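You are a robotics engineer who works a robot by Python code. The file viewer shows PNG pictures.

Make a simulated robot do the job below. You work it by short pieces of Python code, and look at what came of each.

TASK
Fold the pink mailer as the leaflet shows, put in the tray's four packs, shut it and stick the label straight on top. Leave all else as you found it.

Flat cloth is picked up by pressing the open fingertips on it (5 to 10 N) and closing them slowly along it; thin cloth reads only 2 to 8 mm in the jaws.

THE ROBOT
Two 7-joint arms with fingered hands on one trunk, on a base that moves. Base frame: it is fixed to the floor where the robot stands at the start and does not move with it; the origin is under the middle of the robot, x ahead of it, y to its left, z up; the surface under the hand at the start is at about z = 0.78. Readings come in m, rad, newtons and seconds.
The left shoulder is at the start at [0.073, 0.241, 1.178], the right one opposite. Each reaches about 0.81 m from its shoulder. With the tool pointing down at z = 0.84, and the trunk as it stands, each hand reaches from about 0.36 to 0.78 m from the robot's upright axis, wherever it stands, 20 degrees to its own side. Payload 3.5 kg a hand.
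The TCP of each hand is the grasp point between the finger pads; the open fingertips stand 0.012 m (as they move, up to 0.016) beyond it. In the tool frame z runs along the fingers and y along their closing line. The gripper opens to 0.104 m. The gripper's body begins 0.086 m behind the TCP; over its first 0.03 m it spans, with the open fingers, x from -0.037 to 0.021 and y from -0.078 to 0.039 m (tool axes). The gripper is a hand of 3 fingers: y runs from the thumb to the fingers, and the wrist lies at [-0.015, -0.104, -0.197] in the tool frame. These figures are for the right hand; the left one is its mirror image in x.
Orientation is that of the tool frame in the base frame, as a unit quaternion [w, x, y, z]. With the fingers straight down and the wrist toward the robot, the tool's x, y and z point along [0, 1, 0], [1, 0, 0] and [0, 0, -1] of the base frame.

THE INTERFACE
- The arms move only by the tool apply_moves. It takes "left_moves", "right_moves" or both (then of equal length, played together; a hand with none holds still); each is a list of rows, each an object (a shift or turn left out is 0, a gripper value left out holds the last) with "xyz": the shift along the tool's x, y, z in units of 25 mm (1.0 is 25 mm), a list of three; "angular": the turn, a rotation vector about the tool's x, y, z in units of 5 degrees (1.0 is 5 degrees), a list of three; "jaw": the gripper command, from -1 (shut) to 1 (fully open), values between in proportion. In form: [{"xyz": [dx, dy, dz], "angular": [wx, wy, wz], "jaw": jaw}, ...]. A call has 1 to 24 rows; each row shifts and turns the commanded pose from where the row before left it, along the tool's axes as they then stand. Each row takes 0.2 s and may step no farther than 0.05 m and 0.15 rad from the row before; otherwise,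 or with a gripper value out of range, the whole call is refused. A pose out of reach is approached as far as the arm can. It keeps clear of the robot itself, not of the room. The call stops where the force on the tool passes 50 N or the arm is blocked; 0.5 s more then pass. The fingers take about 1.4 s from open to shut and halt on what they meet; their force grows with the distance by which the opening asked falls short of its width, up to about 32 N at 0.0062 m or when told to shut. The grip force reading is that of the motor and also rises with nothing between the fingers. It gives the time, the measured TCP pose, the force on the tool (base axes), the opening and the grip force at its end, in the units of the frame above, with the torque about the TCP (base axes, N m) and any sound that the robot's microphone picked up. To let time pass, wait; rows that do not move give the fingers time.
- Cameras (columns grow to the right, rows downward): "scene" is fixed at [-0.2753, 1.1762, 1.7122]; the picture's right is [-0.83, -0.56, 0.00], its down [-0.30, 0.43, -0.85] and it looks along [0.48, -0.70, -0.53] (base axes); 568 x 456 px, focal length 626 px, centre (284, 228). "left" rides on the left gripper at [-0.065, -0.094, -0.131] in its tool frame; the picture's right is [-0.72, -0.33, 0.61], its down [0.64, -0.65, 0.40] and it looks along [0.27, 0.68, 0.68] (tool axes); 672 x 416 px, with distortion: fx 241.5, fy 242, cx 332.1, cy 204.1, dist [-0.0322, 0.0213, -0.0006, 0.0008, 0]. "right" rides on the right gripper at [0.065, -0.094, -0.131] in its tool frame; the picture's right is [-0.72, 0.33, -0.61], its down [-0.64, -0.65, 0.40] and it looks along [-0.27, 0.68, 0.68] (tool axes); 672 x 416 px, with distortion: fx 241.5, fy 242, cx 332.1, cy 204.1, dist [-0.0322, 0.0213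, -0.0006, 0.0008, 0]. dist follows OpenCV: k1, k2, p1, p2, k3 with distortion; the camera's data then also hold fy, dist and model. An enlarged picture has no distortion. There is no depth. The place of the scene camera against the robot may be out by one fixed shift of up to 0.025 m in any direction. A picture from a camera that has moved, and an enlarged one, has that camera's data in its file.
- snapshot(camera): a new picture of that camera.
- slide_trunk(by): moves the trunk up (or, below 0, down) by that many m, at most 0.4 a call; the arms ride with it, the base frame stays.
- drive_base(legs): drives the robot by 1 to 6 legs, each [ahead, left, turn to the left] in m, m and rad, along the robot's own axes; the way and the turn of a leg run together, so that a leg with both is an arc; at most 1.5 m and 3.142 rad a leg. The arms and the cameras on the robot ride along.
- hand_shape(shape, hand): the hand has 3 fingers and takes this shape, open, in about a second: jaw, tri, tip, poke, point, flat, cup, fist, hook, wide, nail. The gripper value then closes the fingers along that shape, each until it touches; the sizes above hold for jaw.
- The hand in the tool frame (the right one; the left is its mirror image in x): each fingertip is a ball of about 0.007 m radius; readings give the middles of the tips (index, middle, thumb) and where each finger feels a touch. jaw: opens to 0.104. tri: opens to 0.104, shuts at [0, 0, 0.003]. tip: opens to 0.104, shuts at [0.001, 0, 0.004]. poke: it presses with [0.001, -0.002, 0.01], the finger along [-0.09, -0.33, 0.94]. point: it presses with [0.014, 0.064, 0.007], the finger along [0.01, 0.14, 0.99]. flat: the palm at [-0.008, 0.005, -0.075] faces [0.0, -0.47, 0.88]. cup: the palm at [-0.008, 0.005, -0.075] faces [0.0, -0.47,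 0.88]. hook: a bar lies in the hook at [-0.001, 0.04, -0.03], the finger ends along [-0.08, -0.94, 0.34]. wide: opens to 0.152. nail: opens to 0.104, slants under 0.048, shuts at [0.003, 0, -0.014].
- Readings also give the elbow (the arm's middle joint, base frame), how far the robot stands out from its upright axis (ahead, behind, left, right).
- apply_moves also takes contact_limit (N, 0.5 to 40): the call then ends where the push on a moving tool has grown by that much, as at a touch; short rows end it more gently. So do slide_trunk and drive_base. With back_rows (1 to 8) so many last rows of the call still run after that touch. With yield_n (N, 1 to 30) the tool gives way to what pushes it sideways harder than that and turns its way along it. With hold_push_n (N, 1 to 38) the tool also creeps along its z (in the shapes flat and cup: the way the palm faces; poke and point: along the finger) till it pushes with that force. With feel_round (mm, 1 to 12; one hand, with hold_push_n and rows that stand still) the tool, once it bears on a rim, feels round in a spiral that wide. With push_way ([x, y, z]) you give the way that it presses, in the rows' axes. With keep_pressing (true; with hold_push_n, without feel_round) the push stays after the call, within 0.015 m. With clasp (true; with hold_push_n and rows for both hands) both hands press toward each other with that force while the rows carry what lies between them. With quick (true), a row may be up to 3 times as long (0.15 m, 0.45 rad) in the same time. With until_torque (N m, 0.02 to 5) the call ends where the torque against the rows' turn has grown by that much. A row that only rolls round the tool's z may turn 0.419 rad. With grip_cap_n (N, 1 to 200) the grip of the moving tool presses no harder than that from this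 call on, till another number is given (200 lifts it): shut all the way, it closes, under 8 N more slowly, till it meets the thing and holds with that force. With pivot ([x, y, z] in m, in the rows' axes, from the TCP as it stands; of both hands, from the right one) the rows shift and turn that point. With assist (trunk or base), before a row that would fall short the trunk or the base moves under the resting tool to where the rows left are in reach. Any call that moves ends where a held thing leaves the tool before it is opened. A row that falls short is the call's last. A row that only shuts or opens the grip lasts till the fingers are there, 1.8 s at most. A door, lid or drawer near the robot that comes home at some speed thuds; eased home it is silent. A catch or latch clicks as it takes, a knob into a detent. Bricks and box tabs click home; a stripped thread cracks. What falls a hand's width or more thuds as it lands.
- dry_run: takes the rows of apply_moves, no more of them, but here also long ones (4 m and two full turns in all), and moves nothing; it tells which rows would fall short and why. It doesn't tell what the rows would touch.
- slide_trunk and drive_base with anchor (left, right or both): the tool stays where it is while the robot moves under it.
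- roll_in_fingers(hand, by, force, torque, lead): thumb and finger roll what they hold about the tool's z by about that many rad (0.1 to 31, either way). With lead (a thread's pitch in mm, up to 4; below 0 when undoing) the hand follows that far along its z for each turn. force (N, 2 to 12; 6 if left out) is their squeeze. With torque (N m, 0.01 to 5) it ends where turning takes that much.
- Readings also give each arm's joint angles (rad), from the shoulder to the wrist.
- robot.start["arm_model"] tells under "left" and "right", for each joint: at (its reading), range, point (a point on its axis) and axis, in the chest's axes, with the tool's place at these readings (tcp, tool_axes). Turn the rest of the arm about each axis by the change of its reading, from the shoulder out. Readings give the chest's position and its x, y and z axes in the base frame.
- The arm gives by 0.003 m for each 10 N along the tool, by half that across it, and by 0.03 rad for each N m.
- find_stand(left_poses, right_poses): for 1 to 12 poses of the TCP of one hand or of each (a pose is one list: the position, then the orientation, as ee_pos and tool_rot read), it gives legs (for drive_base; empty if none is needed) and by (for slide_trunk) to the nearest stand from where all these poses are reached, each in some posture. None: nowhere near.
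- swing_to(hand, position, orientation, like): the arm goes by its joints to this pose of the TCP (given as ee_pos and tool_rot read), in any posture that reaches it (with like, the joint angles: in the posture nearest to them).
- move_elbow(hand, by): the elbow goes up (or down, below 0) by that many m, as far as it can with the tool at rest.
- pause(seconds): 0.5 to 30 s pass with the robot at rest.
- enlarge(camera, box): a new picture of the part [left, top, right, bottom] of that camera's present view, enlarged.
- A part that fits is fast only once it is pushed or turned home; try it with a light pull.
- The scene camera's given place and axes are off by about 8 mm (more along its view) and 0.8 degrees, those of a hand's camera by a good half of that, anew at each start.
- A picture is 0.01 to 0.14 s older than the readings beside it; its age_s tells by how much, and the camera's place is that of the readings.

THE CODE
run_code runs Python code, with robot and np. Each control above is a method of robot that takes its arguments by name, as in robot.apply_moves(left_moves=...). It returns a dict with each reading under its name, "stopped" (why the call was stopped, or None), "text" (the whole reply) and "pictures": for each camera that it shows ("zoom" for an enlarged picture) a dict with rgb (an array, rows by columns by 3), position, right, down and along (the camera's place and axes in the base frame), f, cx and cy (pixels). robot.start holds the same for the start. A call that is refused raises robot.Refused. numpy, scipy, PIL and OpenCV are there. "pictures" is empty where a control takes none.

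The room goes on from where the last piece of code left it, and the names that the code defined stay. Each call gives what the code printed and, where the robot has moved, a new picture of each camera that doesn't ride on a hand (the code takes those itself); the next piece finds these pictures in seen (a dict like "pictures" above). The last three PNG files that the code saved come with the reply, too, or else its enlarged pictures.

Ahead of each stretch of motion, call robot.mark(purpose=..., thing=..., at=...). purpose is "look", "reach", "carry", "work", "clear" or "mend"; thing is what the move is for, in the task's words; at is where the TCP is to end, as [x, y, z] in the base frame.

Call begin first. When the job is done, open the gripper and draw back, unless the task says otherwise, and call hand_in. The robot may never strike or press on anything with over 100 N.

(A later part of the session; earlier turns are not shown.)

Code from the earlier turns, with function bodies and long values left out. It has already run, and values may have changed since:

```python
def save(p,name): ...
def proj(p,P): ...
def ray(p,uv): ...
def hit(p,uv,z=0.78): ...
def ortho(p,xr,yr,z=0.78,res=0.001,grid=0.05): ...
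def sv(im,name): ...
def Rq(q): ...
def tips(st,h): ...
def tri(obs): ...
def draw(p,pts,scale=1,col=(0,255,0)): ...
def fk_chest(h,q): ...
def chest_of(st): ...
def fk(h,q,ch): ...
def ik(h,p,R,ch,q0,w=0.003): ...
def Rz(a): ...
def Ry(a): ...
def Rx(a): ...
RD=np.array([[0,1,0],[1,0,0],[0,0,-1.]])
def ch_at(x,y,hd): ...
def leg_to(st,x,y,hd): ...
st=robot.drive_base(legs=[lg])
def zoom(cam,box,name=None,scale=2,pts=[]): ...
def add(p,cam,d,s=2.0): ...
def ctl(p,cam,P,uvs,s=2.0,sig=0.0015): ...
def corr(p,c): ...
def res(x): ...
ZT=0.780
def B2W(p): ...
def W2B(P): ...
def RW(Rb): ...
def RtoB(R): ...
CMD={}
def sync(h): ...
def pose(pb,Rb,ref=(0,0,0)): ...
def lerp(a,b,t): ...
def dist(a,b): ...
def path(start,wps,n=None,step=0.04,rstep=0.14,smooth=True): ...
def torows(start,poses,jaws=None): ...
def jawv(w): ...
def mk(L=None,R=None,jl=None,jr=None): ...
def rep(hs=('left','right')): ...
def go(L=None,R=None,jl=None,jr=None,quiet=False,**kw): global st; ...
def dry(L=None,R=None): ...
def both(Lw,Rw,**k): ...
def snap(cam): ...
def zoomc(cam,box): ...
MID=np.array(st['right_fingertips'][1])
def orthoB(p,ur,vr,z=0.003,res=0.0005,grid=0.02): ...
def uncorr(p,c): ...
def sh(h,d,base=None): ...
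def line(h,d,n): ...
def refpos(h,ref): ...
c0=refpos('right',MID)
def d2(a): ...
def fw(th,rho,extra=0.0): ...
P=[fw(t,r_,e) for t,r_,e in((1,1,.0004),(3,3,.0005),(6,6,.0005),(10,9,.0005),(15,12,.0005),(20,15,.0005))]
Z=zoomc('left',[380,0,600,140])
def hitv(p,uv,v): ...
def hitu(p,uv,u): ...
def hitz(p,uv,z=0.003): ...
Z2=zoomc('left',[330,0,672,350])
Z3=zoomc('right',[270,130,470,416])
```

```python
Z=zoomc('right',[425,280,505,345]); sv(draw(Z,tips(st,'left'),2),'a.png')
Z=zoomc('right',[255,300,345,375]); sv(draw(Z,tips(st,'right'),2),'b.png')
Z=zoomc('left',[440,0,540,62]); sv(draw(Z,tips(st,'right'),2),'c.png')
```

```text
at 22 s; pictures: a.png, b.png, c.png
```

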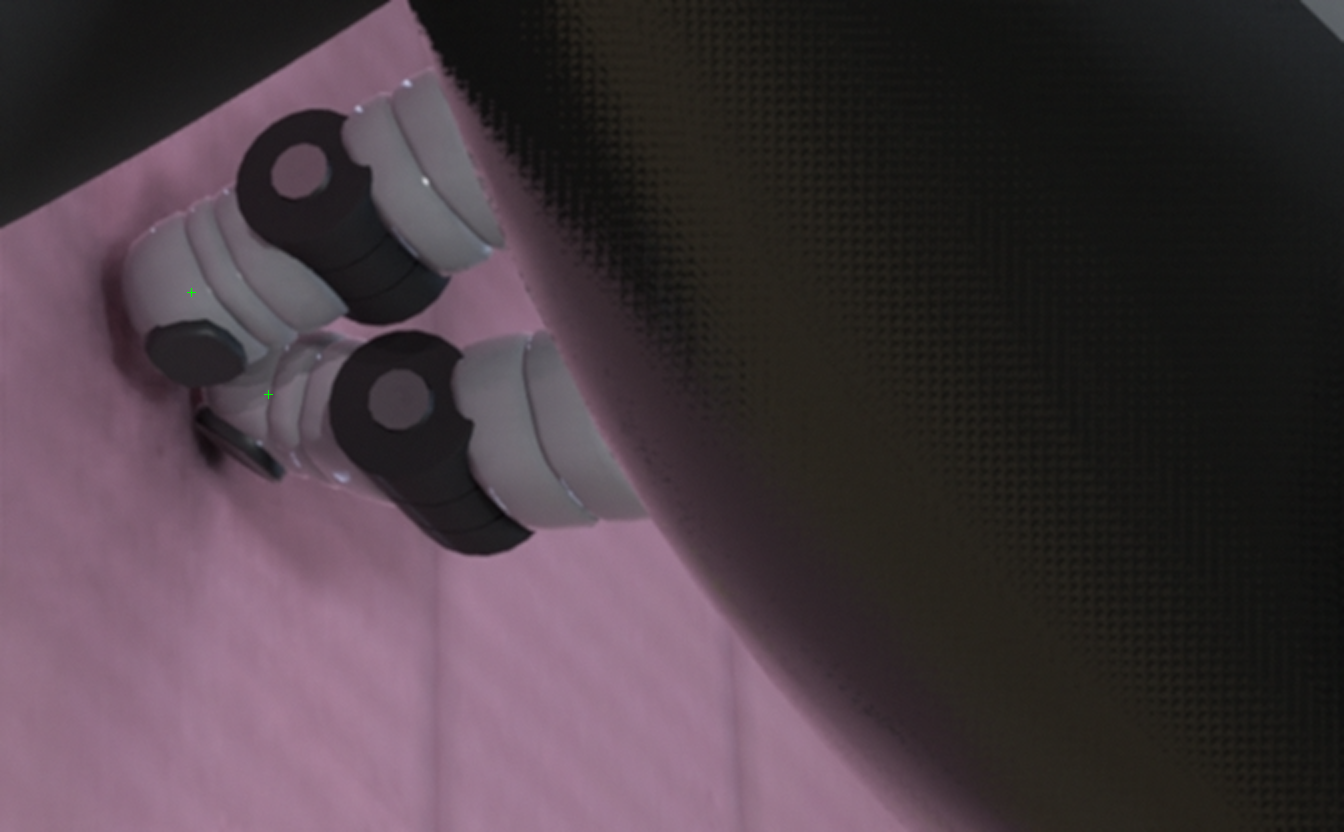

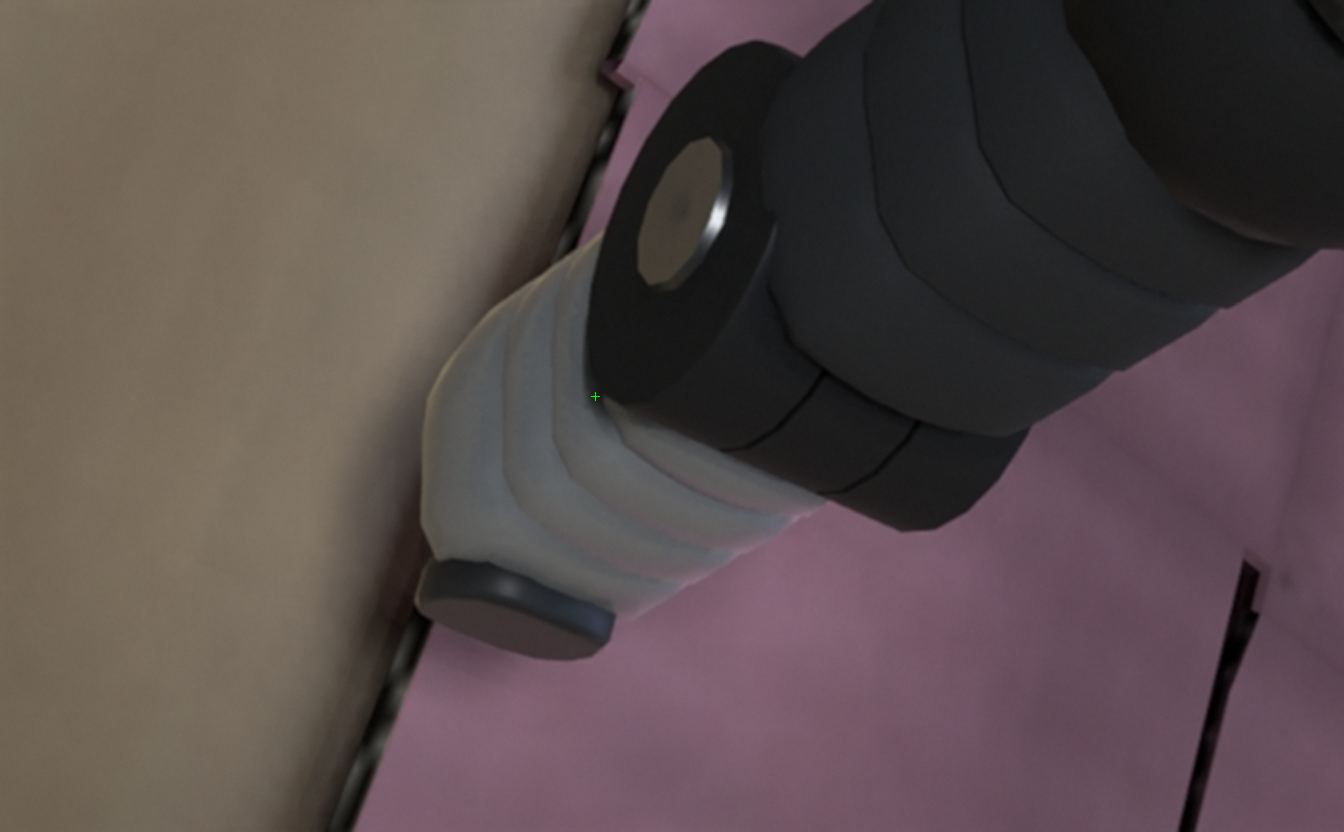

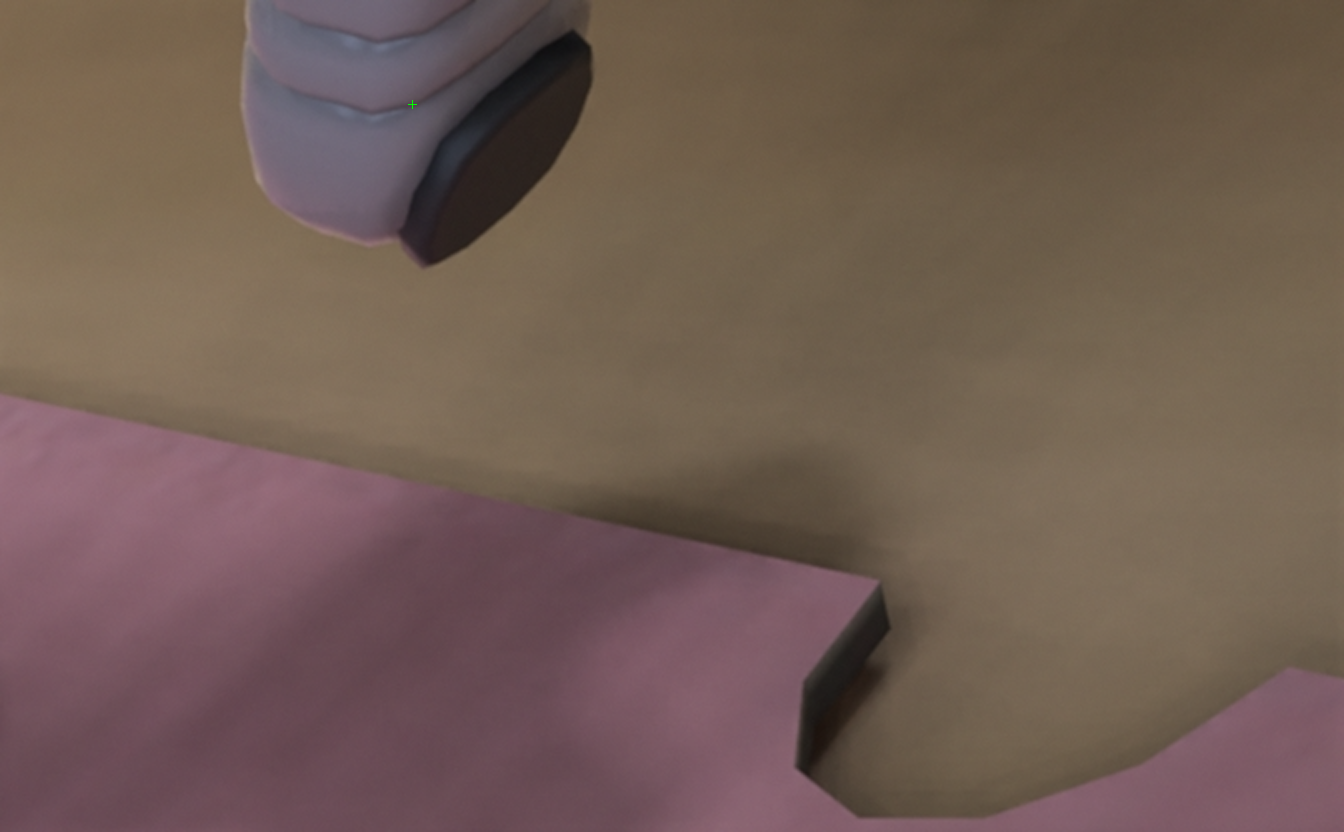

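```python
RRf2=Ry(2)@Rz(90)@RD
robot.mark(purpose='mend',thing='front wall edge',at=pose((-0.157,-0.03,0.008),RRf2,MID)[0].tolist())
go(R=path(CMD['right'],[pose((-0.163,-0.03,0.022),RRf2,MID),pose((-0.165,-0.03,0.0078),RRf2,MID)],step=0.008))
go(R=line('right',(0.011,0,0.0),6),contact_limit=3.0)
Z=zoomc('left',[430,20,550,95]); sv(draw(Z,tips(st,'right'),2),'a.png')
```

```text
t 23.7 stopped: None
right tcp [-0.175  -0.0909  0.0126] err [ 1.1 -1.8  0.3] 0.33 F [-0.6  0.2  0.9] w 0.1041 gf 0.0 elb [-0.26 -0.45  0.26]
   tips [[-180.2, -32.9, 9.7], [-164.0, -31.9, 8.5], [-175.2, -149.4, 11.0]]
   >> left_still pressing with: 8
   >> left_touch: [-, [0.0078, 0.062, 0.0123], [-0.0041, -0.0619, 0.0086]]
   >> right joints allow a turn about the tool's z of: [1.92, -4.014]
t 25.9 stopped: None
right tcp [-0.1638 -0.0878  0.0136] err [1.3 1.3 1.3] 0.37 F [-2.5  0.1 -0.5] w 0.1038 gf 0.1 elb [-0.25 -0.45  0.26]
   tips [[-169.3, -29.9, 10.4], [-153.9, -28.0, 8.8], [-163.8, -146.3, 12.2]]
   >> left_still pressing with: 8
   >> left_touch: [-, [0.0076, 0.0622, 0.0121], [-0.0043, -0.0621, 0.0084]]
   >> right_touch: [-, [-0.014, 0.0608, 0.0083], -]
   >> right joints allow a turn about the tool's z of: [1.92, -3.491]
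at 27 s; pictures: scene, a.png
```

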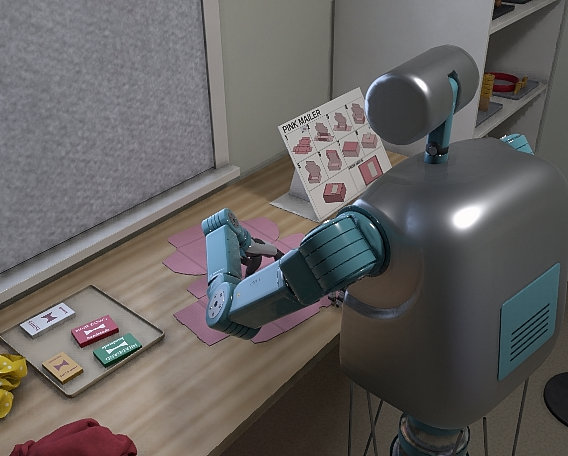

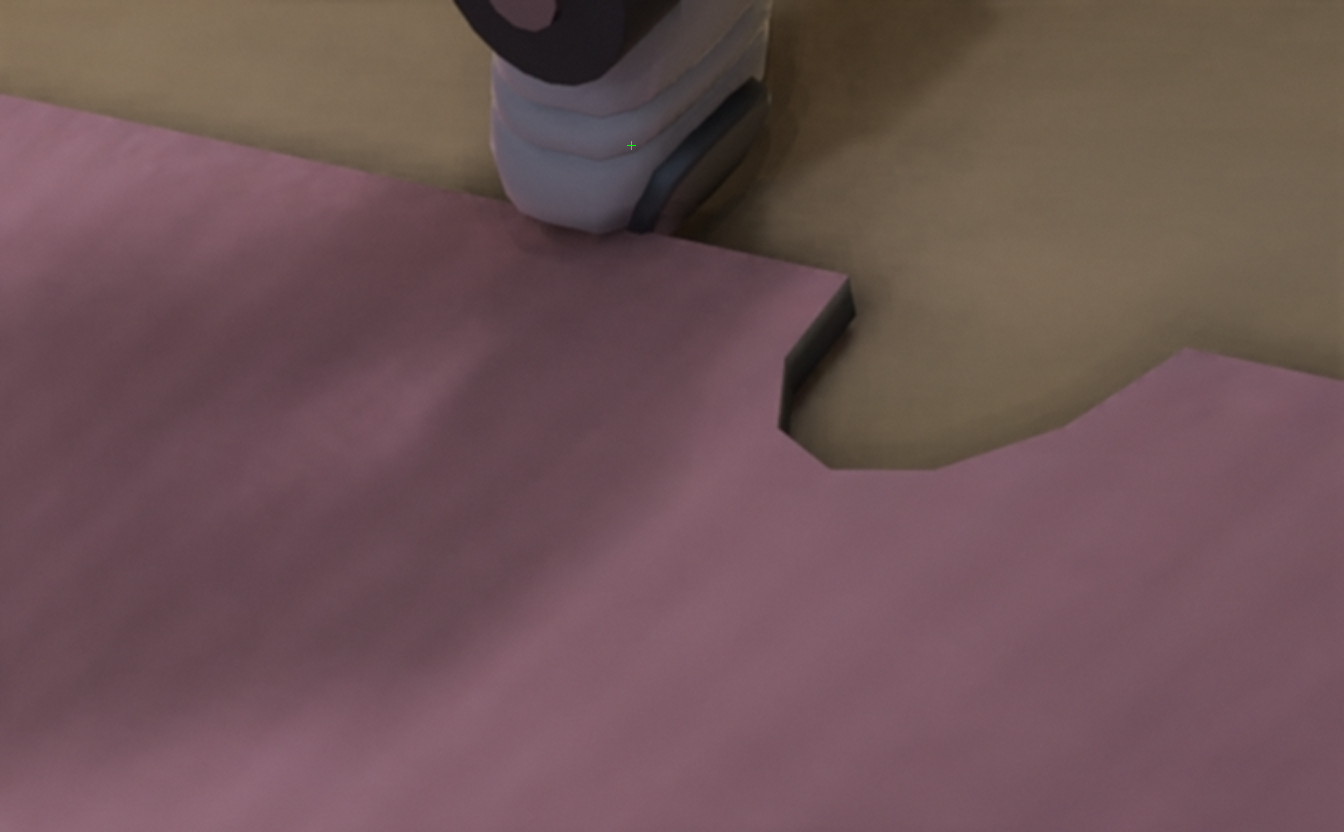

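```python
robot.mark(purpose='work',thing='front wall',at=sh('right',(0.002,0,0.005))[0].tolist())
go(R=[sh('right',d) for d in ((0.001,0,0),(0.0017,0,0.0005),(0.002,0,0.002),(0.0021,0,0.0035),(0.0022,0,0.005))])
Z=zoomc('left',[430,10,550,85]); sv(draw(Z,tips(st,'right'),2),'a.png')
```

```text
t 28.9 stopped: None
right tcp [-0.165  -0.0898  0.0179] err [-2.  -0.7  0.6] 0.33 F [-3.7 -0.5 -0.9] w 0.1038 gf 0.1 elb [-0.25 -0.45  0.26]
   tips [[-170.5, -31.9, 14.7], [-153.8, -31.4, 13.7], [-164.8, -148.3, 16.5]]
   >> left_still pressing with: 8
   >> left_touch: [-, [0.0082, 0.062, 0.0124], [-0.0042, -0.0621, 0.008]]
   >> right_touch: [-, [-0.015, 0.0622, 0.0111], -]
   >> right joints allow a turn about the tool's z of: [2.269, -3.491]
at 30 s; pictures: scene, a.png
```

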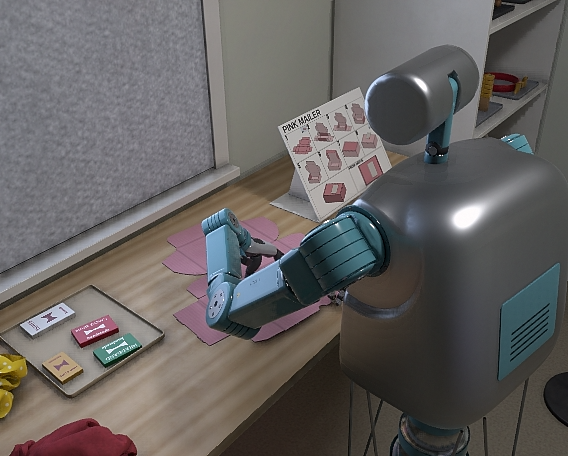

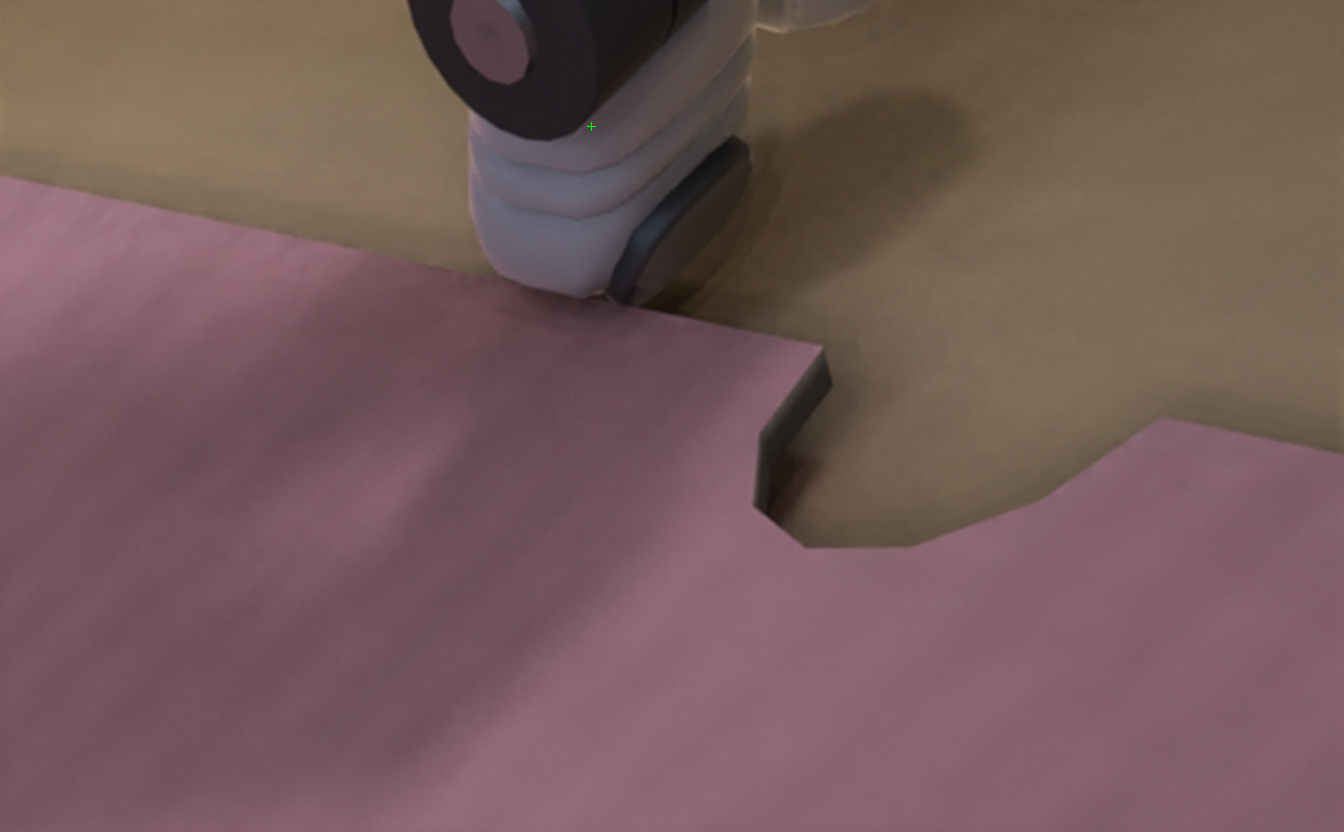

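```python
b0=CMD['right']
def arc(th,th0=4.0,r=0.072,extra=0.0): return sh('right',r*(d2(th)-d2(th0))-extra*d2(th),b0)
P=[arc(t,extra=e) for t,e in((7,.0003),(11,.0006),(16,.0008),(22,.001),(28,.001),(34,.001),(40,.001))]
robot.mark(purpose='work',thing='front wall',at=P[-1][0].tolist())
go(R=P)
Z=zoomc('left',[380,0,672,200]); sv(draw(Z,tips(st,'right'),2),'a.png')
save(snap('right'),'r.png')
```

```text
t 32.4 stopped: None
right tcp [-0.1439 -0.0894  0.0589] err [ 1.6 -0.3  1. ] 0.52 F [ 0.1 -0.2  0.6] w 0.1039 gf 0.0 elb [-0.24 -0.44  0.28]
   tips [[-149.2, -31.5, 55.9], [-132.5, -31.0, 54.9], [-143.9, -147.9, 57.4]]
   >> left_still pressing with: 8
   >> left_touch: [-, [0.0084, 0.0615, 0.0118], [-0.0041, -0.0609, 0.0089]]
   >> right joints allow a turn about the tool's z of: [1.745, -3.316]
at 35 s; pictures: scene, a.png, r.png
```

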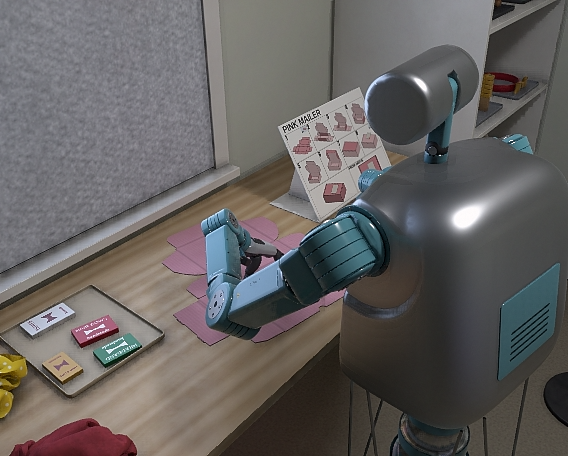

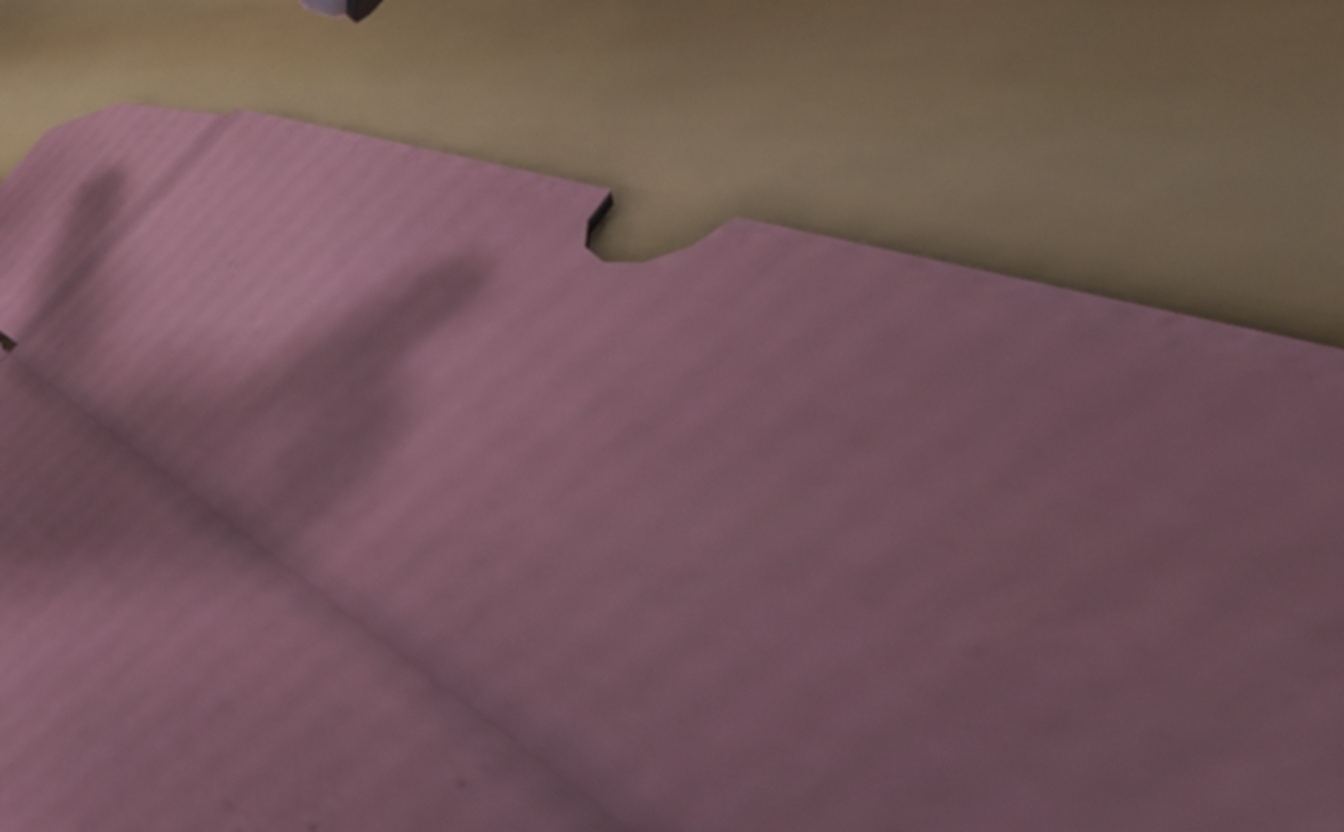

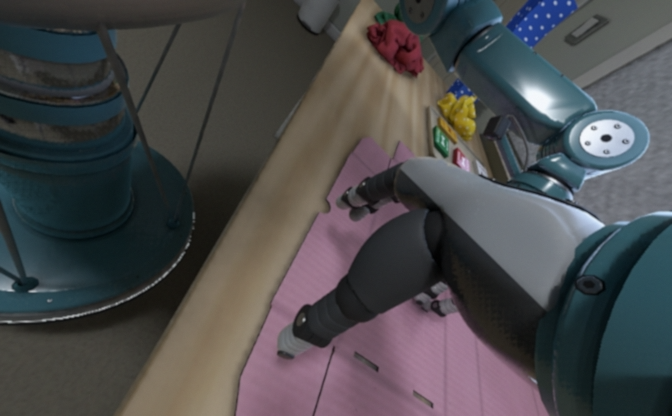

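```python
print(hitv(Z,(609/2,188/2),-0.0111),hitv(Z,(738/2,218/2),0.0111))
Z2=zoomc('left',[330,0,672,350]); sv(orthoB(Z2,(-0.18,0.0),(-0.29,0.2)),'b.png')
Zr=zoomc('right',[200,120,480,416]); sv(draw(Zr,[],2),'c.png')
```

```text
[-0.1494 -0.0111  0.0037] [-0.15    0.0111  0.0028]
at 38 s; pictures: b.png, c.png
```

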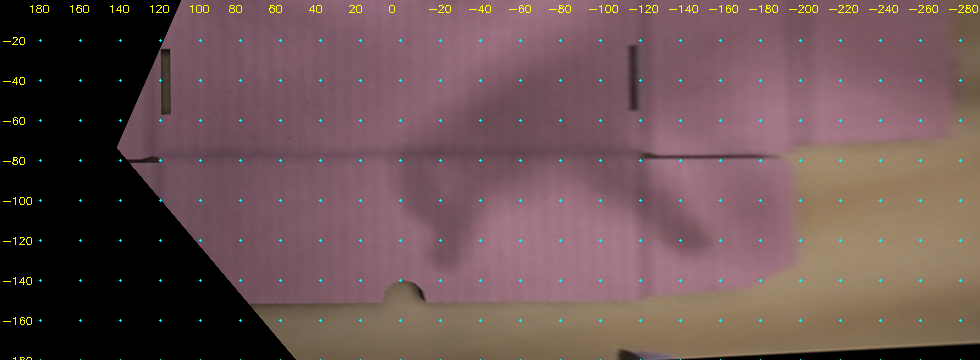

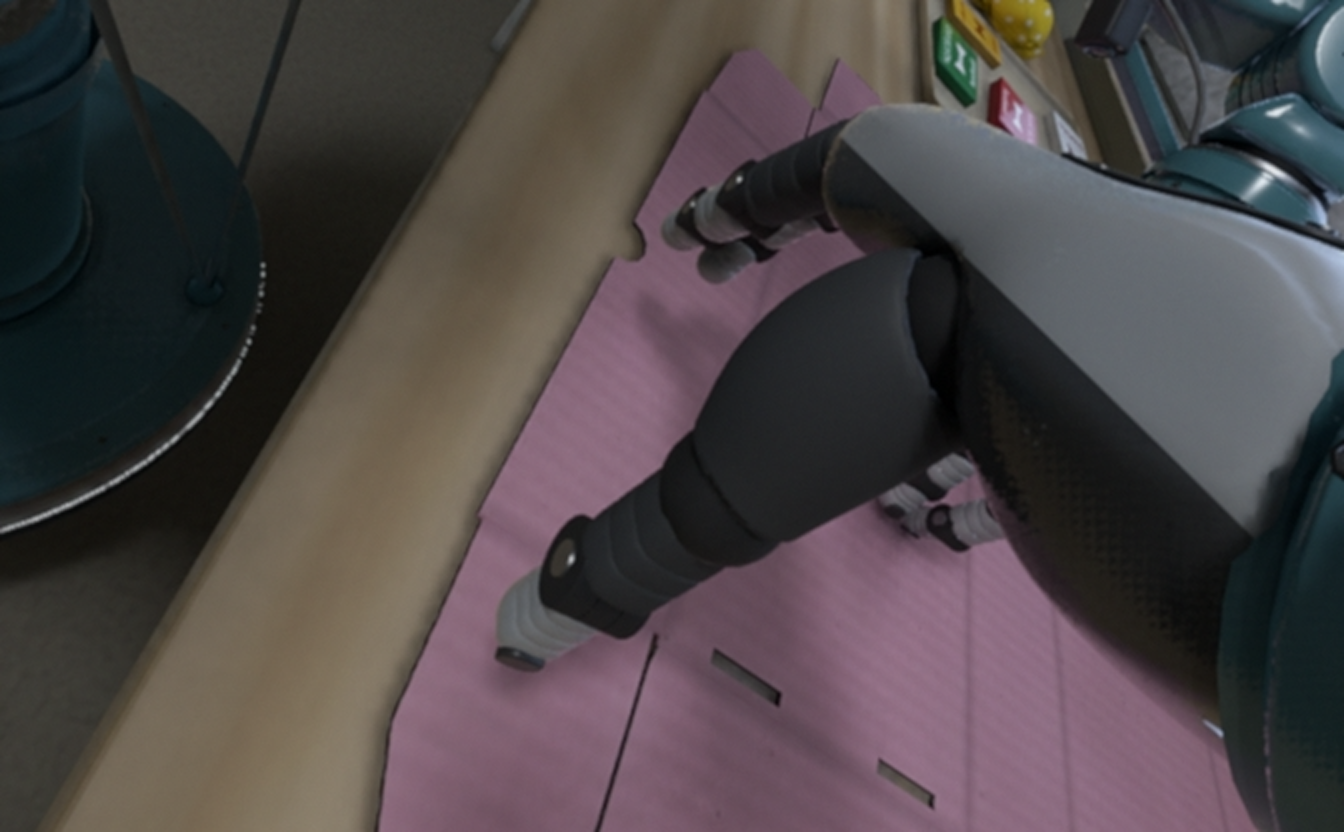

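```python
print(st['left_fingertips'])
robot.mark(purpose='mend',thing='front wall edge',at=B2W((-0.15,-0.02,0.03)).tolist())
st=robot.hand_shape(shape='nail',hand='right'); print(st['right_fingertips'],st['right_gripper_width'])
RN=Rz(40)@RD
P=path(CMD['right'],[pose((-0.148,-0.02,0.03),RN)])
dry(None,P)
go(R=P,jr=jawv(0.040))
print(st['right_fingertips'],st['right_gripper_width'])
Z=zoomc('left',[380,0,600,140]); sv(draw(Z,tips(st,'right'),2),'a.png')
Z=zoomc('right',[240,170,420,370]); sv(draw(Z,tips(st,'right'),2),'b.png')
```

```text
[[-0.0053, 0.0583, 0.0031], [0.0107, 0.0591, 0.0042], [-0.0019, -0.0562, 0.001]]
[[0.0009, 0.0581, 0.0032], [-0.0096, -0.0032, -0.0425], [-0.0001, -0.0585, 0.0016]] 0.1034
every row is in reach
right fingertips at the last pose, as now bent (base frame): [[0.35, 0.177, 0.809], [0.298, 0.141, 0.858], [0.244, 0.125, 0.808]]
t 42.3 stopped: None
right tcp [-0.1472 -0.0212  0.0311] err [ 0.8 -1.2  1.1] 0.33 F [-0.5 -1.  -0.3] w 0.0406 gf 0.1 elb [-0.25 -0.37  0.19]
   tips [[-127.1, -3.1, 44.5], [-144.4, -31.2, 78.0], [-169.4, -38.8, 46.1]]
   >> left_still pressing with: 8
   >> left_touch: [-, [0.008, 0.0622, 0.0121], [-0.0047, -0.0612, 0.0093]]
   >> right joints allow a turn about the tool's z of: [0.873, -4.189]
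[[0.0011, 0.027, -0.0134], [-0.0095, -0.0042, -0.0469], [0.0006, -0.0284, -0.015]] 0.0406
at 44 s; pictures: scene, a.png, b.png
```

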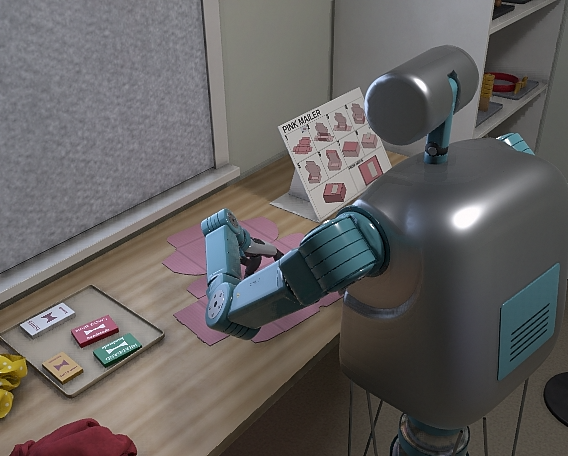

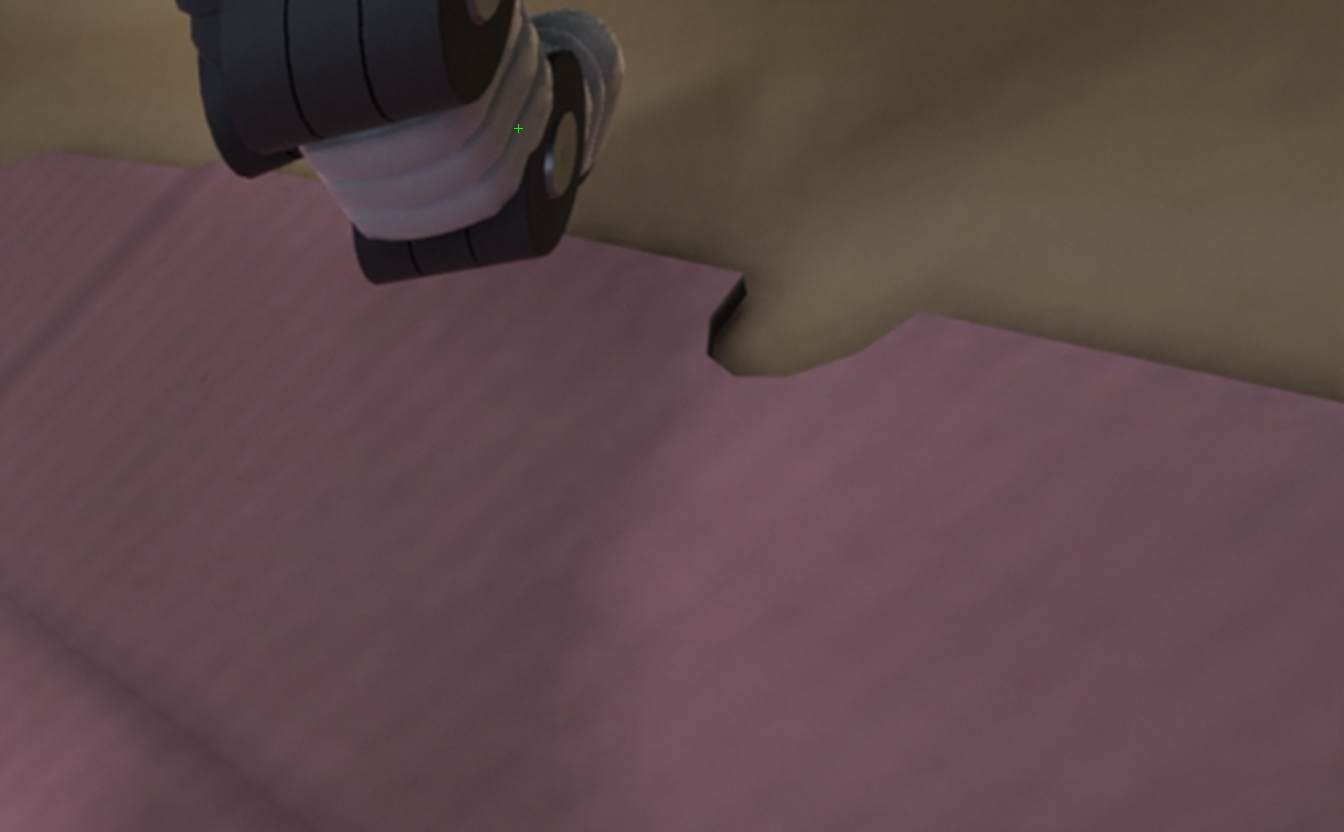

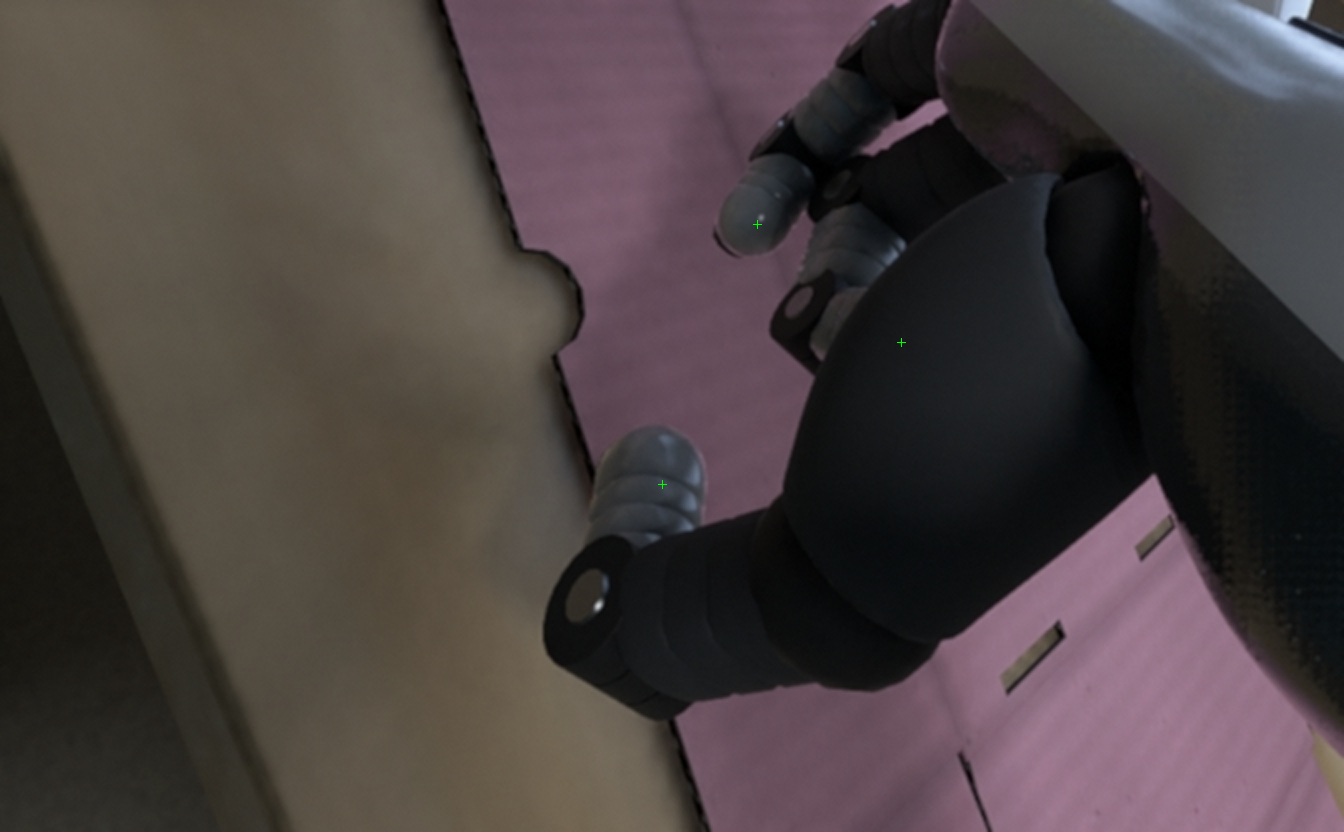

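```python
def hit_tool(p,uv,h,x):
    o,d=ray(p,uv); R=Rq(st[h+'_tool_rot']); o=R.T@(o-np.array(st[h+'_ee_pos'])); d=R.T@d; return o+d*(x-o[0])/d[0]
for x in (0.008,0.010,0.012): print('thumb IP',hit_tool(Z,(587/2,596/2),'right',x))
print('thumb tip',hit_tool(Z,(655/2,478/2),'right',0.0006))
print('index tip',hit_tool(Z,(752/2,220/2),'right',0.001),'DIP',hit_tool(Z,(781/2,126/2),'right',0.011),'PIP',hit_tool(Z,(862/2,32/2),'right',0.014))
Zs=zoomc('scene',[300,270,370,326]); sv(draw(Zs,tips(st,'right'),2),'a.png')
Zb=zoomc('left',[410,0,510,62]); sv(draw(Zb,tips(st,'right'),2),'b.png')
```

```text
thumb IP [ 0.008  -0.0503 -0.0204]
thumb IP [ 0.01   -0.0517 -0.024 ]
thumb IP [ 0.012  -0.0531 -0.0276]
thumb tip [ 0.0006 -0.0268 -0.0125]
index tip [ 0.001   0.0294 -0.0109] DIP [ 0.011   0.0382 -0.0253] PIP [ 0.014   0.049  -0.0449]
at 48 s; pictures: a.png, b.png
```

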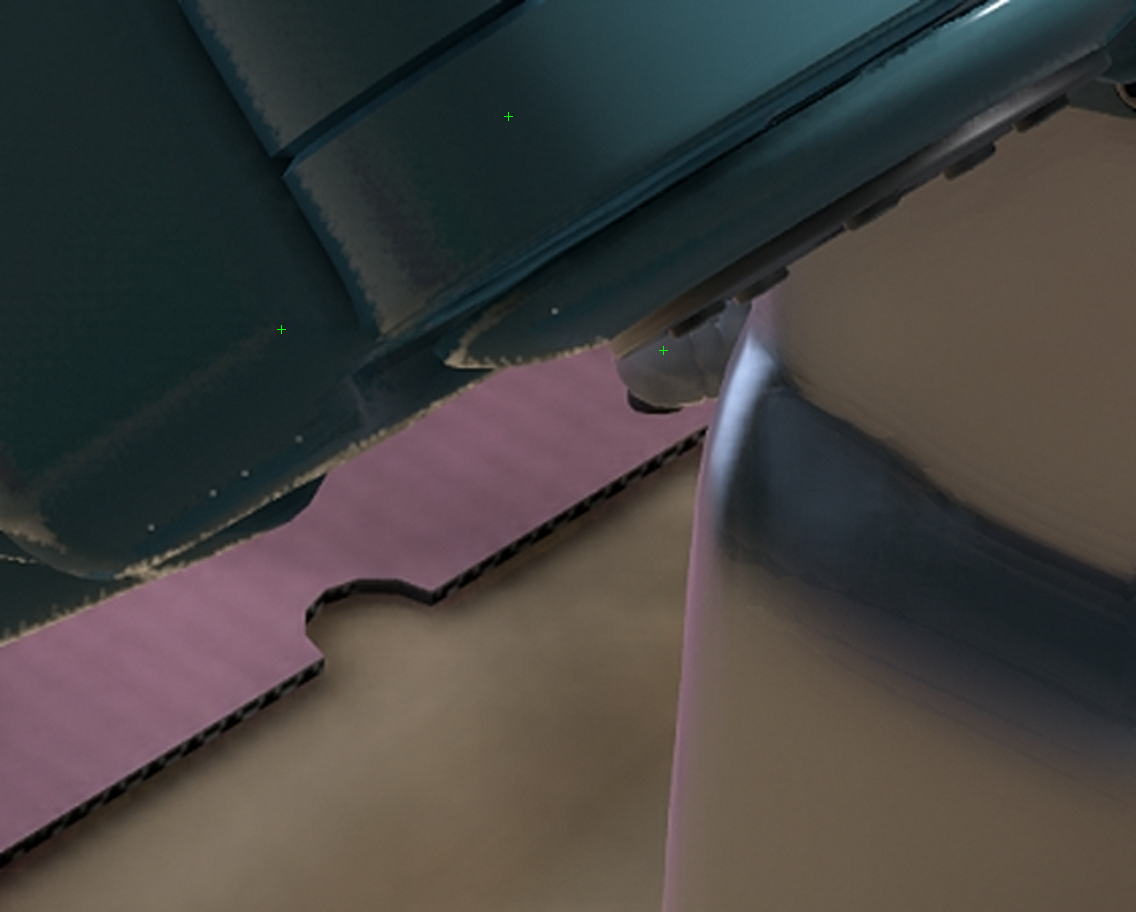

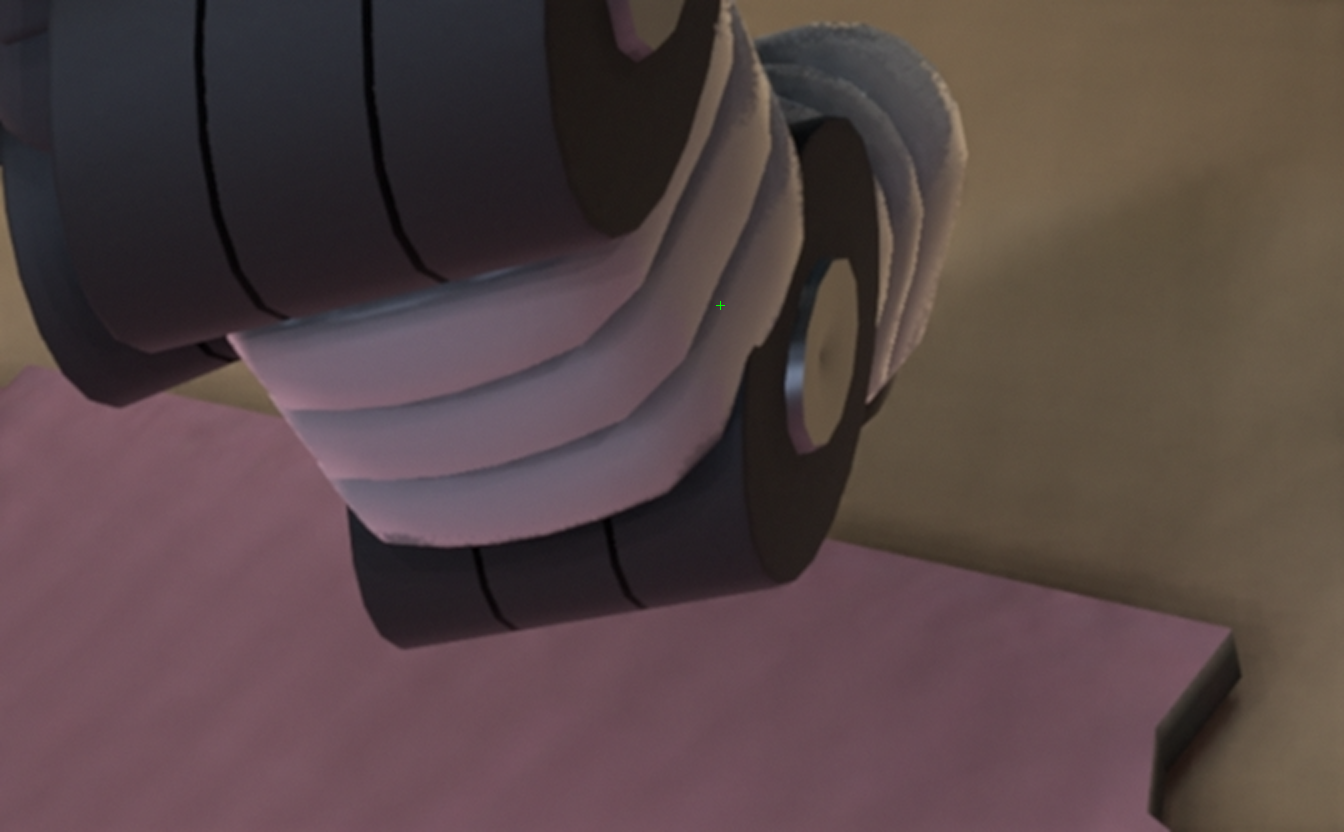

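```python
TH=np.array([0.0006,-0.0284,-0.015])
RN=Rz(35)@Ry(-9)@RD
print(RN[:,2])
P=path(CMD['right'],[pose((-0.166,-0.035,0.012),RN,TH)],step=0.012,rstep=0.06)
dry(None,P+[pose((-0.15,-0.035,0.008),RN,TH),pose((-0.12,-0.035,0.06),RN,TH),pose((-0.05,-0.035,0.06),RN,TH)])
robot.mark(purpose='work',thing='pink mailer, hold the base down',at=CMD['left'][0].tolist())
go(L=[CMD['left']]*3,hold_push_n=15,keep_pressing=True)
robot.mark(purpose='reach',thing='front wall edge',at=pose((-0.166,-0.035,0.008),RN,TH)[0].tolist())
go(R=P)
go(R=line('right',(0,0,-0.007),5),contact_limit=1.5)
print(st['right_fingertips'])
```

```text
[ 0.1281  0.0897 -0.9877]
every row is in reach
right fingertips at the last pose, as now bent (base frame): [[0.44, 0.131, 0.848], [0.41, 0.109, 0.876], [0.389, 0.112, 0.841]]
t 51.2 stopped: None
left tcp [0.023  0.0377 0.0126] err [ 0.9 -0.5 -0.7] 0.28 F [-1.4  1.7 16.2] w 0.0927 gf 0.1 elb [-0.21  0.29  0.19]
   tips [[17.7, -20.6, 11.0], [33.7, -21.5, 10.1], [22.5, 93.9, 10.5]]
   >> left_mean force: [-0.22, 1.88, 13.69]
   >> left_still pressing with: 15
   >> left_touch: [-, [0.0074, 0.0604, 0.0116], [-0.004, -0.0616, 0.0073]]
   >> right_mean force: [0.08, 0.13, -0.13]
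   >> left joints allow a turn about the tool's z of: [0.873, -1.92]
t 52.7 stopped: None
right tcp [-0.1415 -0.0197  0.0007] err [-0.7 -1.6 -0.9] 0.3 F [0.1 1.4 0.5] w 0.0406 gf 0.0 elb [-0.29 -0.38  0.17]
   tips [[-122.0, -4.7, 18.2], [-145.7, -33.9, 46.4], [-166.8, -36.5, 11.0]]
   >> left_still pressing with: 15
   >> left_touch: [-, [0.0079, 0.0606, 0.0121], [-0.0043, -0.0627, 0.009]]
   >> right joints allow a turn about the tool's z of: [1.396, -1.222]
t 54.7 stopped: stopped in row 5 (right hand): the force on the tool changed by as much as was asked; the commanded pose now lies on the row's line, as far along as the tool got
right tcp [-0.139  -0.0186 -0.0013] err [ 1.8 -0.6  4.1] 0.32 F [-0.6  0.2  1.1] w 0.0406 gf 0.0 elb [-0.29 -0.38  0.17]
   tips [[-119.4, -3.7, 16.1], [-143.0, -32.8, 44.4], [-164.3, -35.4, 9.1]]
   >> left_still pressing with: 15
   >> left_touch: [-, [0.008, 0.0618, 0.0106], [-0.0043, -0.0623, 0.008]]
   >> right joints allow a turn about the tool's z of: [1.396, -1.222]
   >> stopped in row 5 (right hand): the force on the tool changed by as much as was asked; the commanded pose now lies on the row's line, as far along as the tool got
[[0.0011, 0.027, -0.0134], [-0.0095, -0.0042, -0.0469], [0.0006, -0.0284, -0.015]]
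at 55 s; pictures: scene
```

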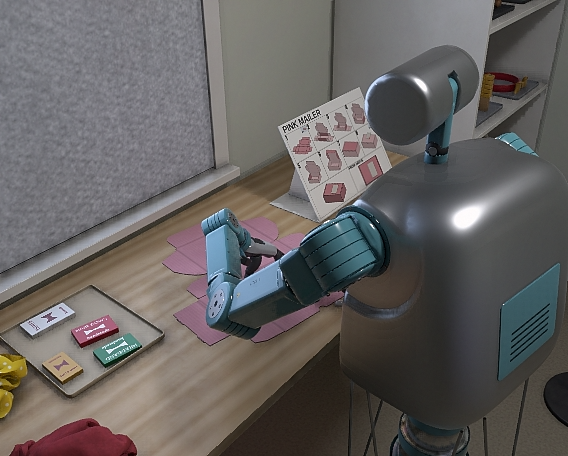

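```python
def way(h,d): 
    w=CMD[h][1].T@RW(np.asarray(d,float)); return (w/np.linalg.norm(w)).tolist()
robot.mark(purpose='work',thing='front wall',at=sh('right',(0.012,0,0))[0].tolist())
go(R=line('right',(0.012,0,-0.0005),6),hold_push_n=2.5,push_way=way('right',(0,0,-1)))
print(st['right_fingertips'])
Zs=zoomc('scene',[300,275,370,331]); sv(draw(Zs,tips(st,'right'),2),'a.png')
Z=zoomc('left',[420,10,560,100]); sv(draw(Z,tips(st,'right'),2),'b.png')
Z=zoomc('right',[260,220,400,340]); sv(draw(Z,tips(st,'right'),2),'c.png')
```

```text
t 57.4 stopped: None
right tcp [-0.1306 -0.0186 -0.0028] err [-3.6 -0.  -1. ] 0.16 F [-5.1 -1.6  4.7] w 0.0407 gf 0.2 elb [-0.29 -0.38  0.16]
   tips [[-111.0, -3.7, 14.6], [-134.6, -33.0, 42.9], [-156.9, -34.3, 7.0]]
   >> left_still pressing with: 15
   >> left_touch: [-, [0.0078, 0.0615, 0.0118], [-0.0051, -0.0609, 0.0074]]
   >> right_touch: [-, -, [-0.002, -0.0284, -0.0073]]
   >> right joints allow a turn about the tool's z of: [1.396, -1.222]
[[0.0011, 0.027, -0.0134], [-0.0095, -0.0042, -0.0469], [0.0021, -0.0286, -0.0144]]
at 61 s; pictures: scene, a.png, b.png, c.png
```

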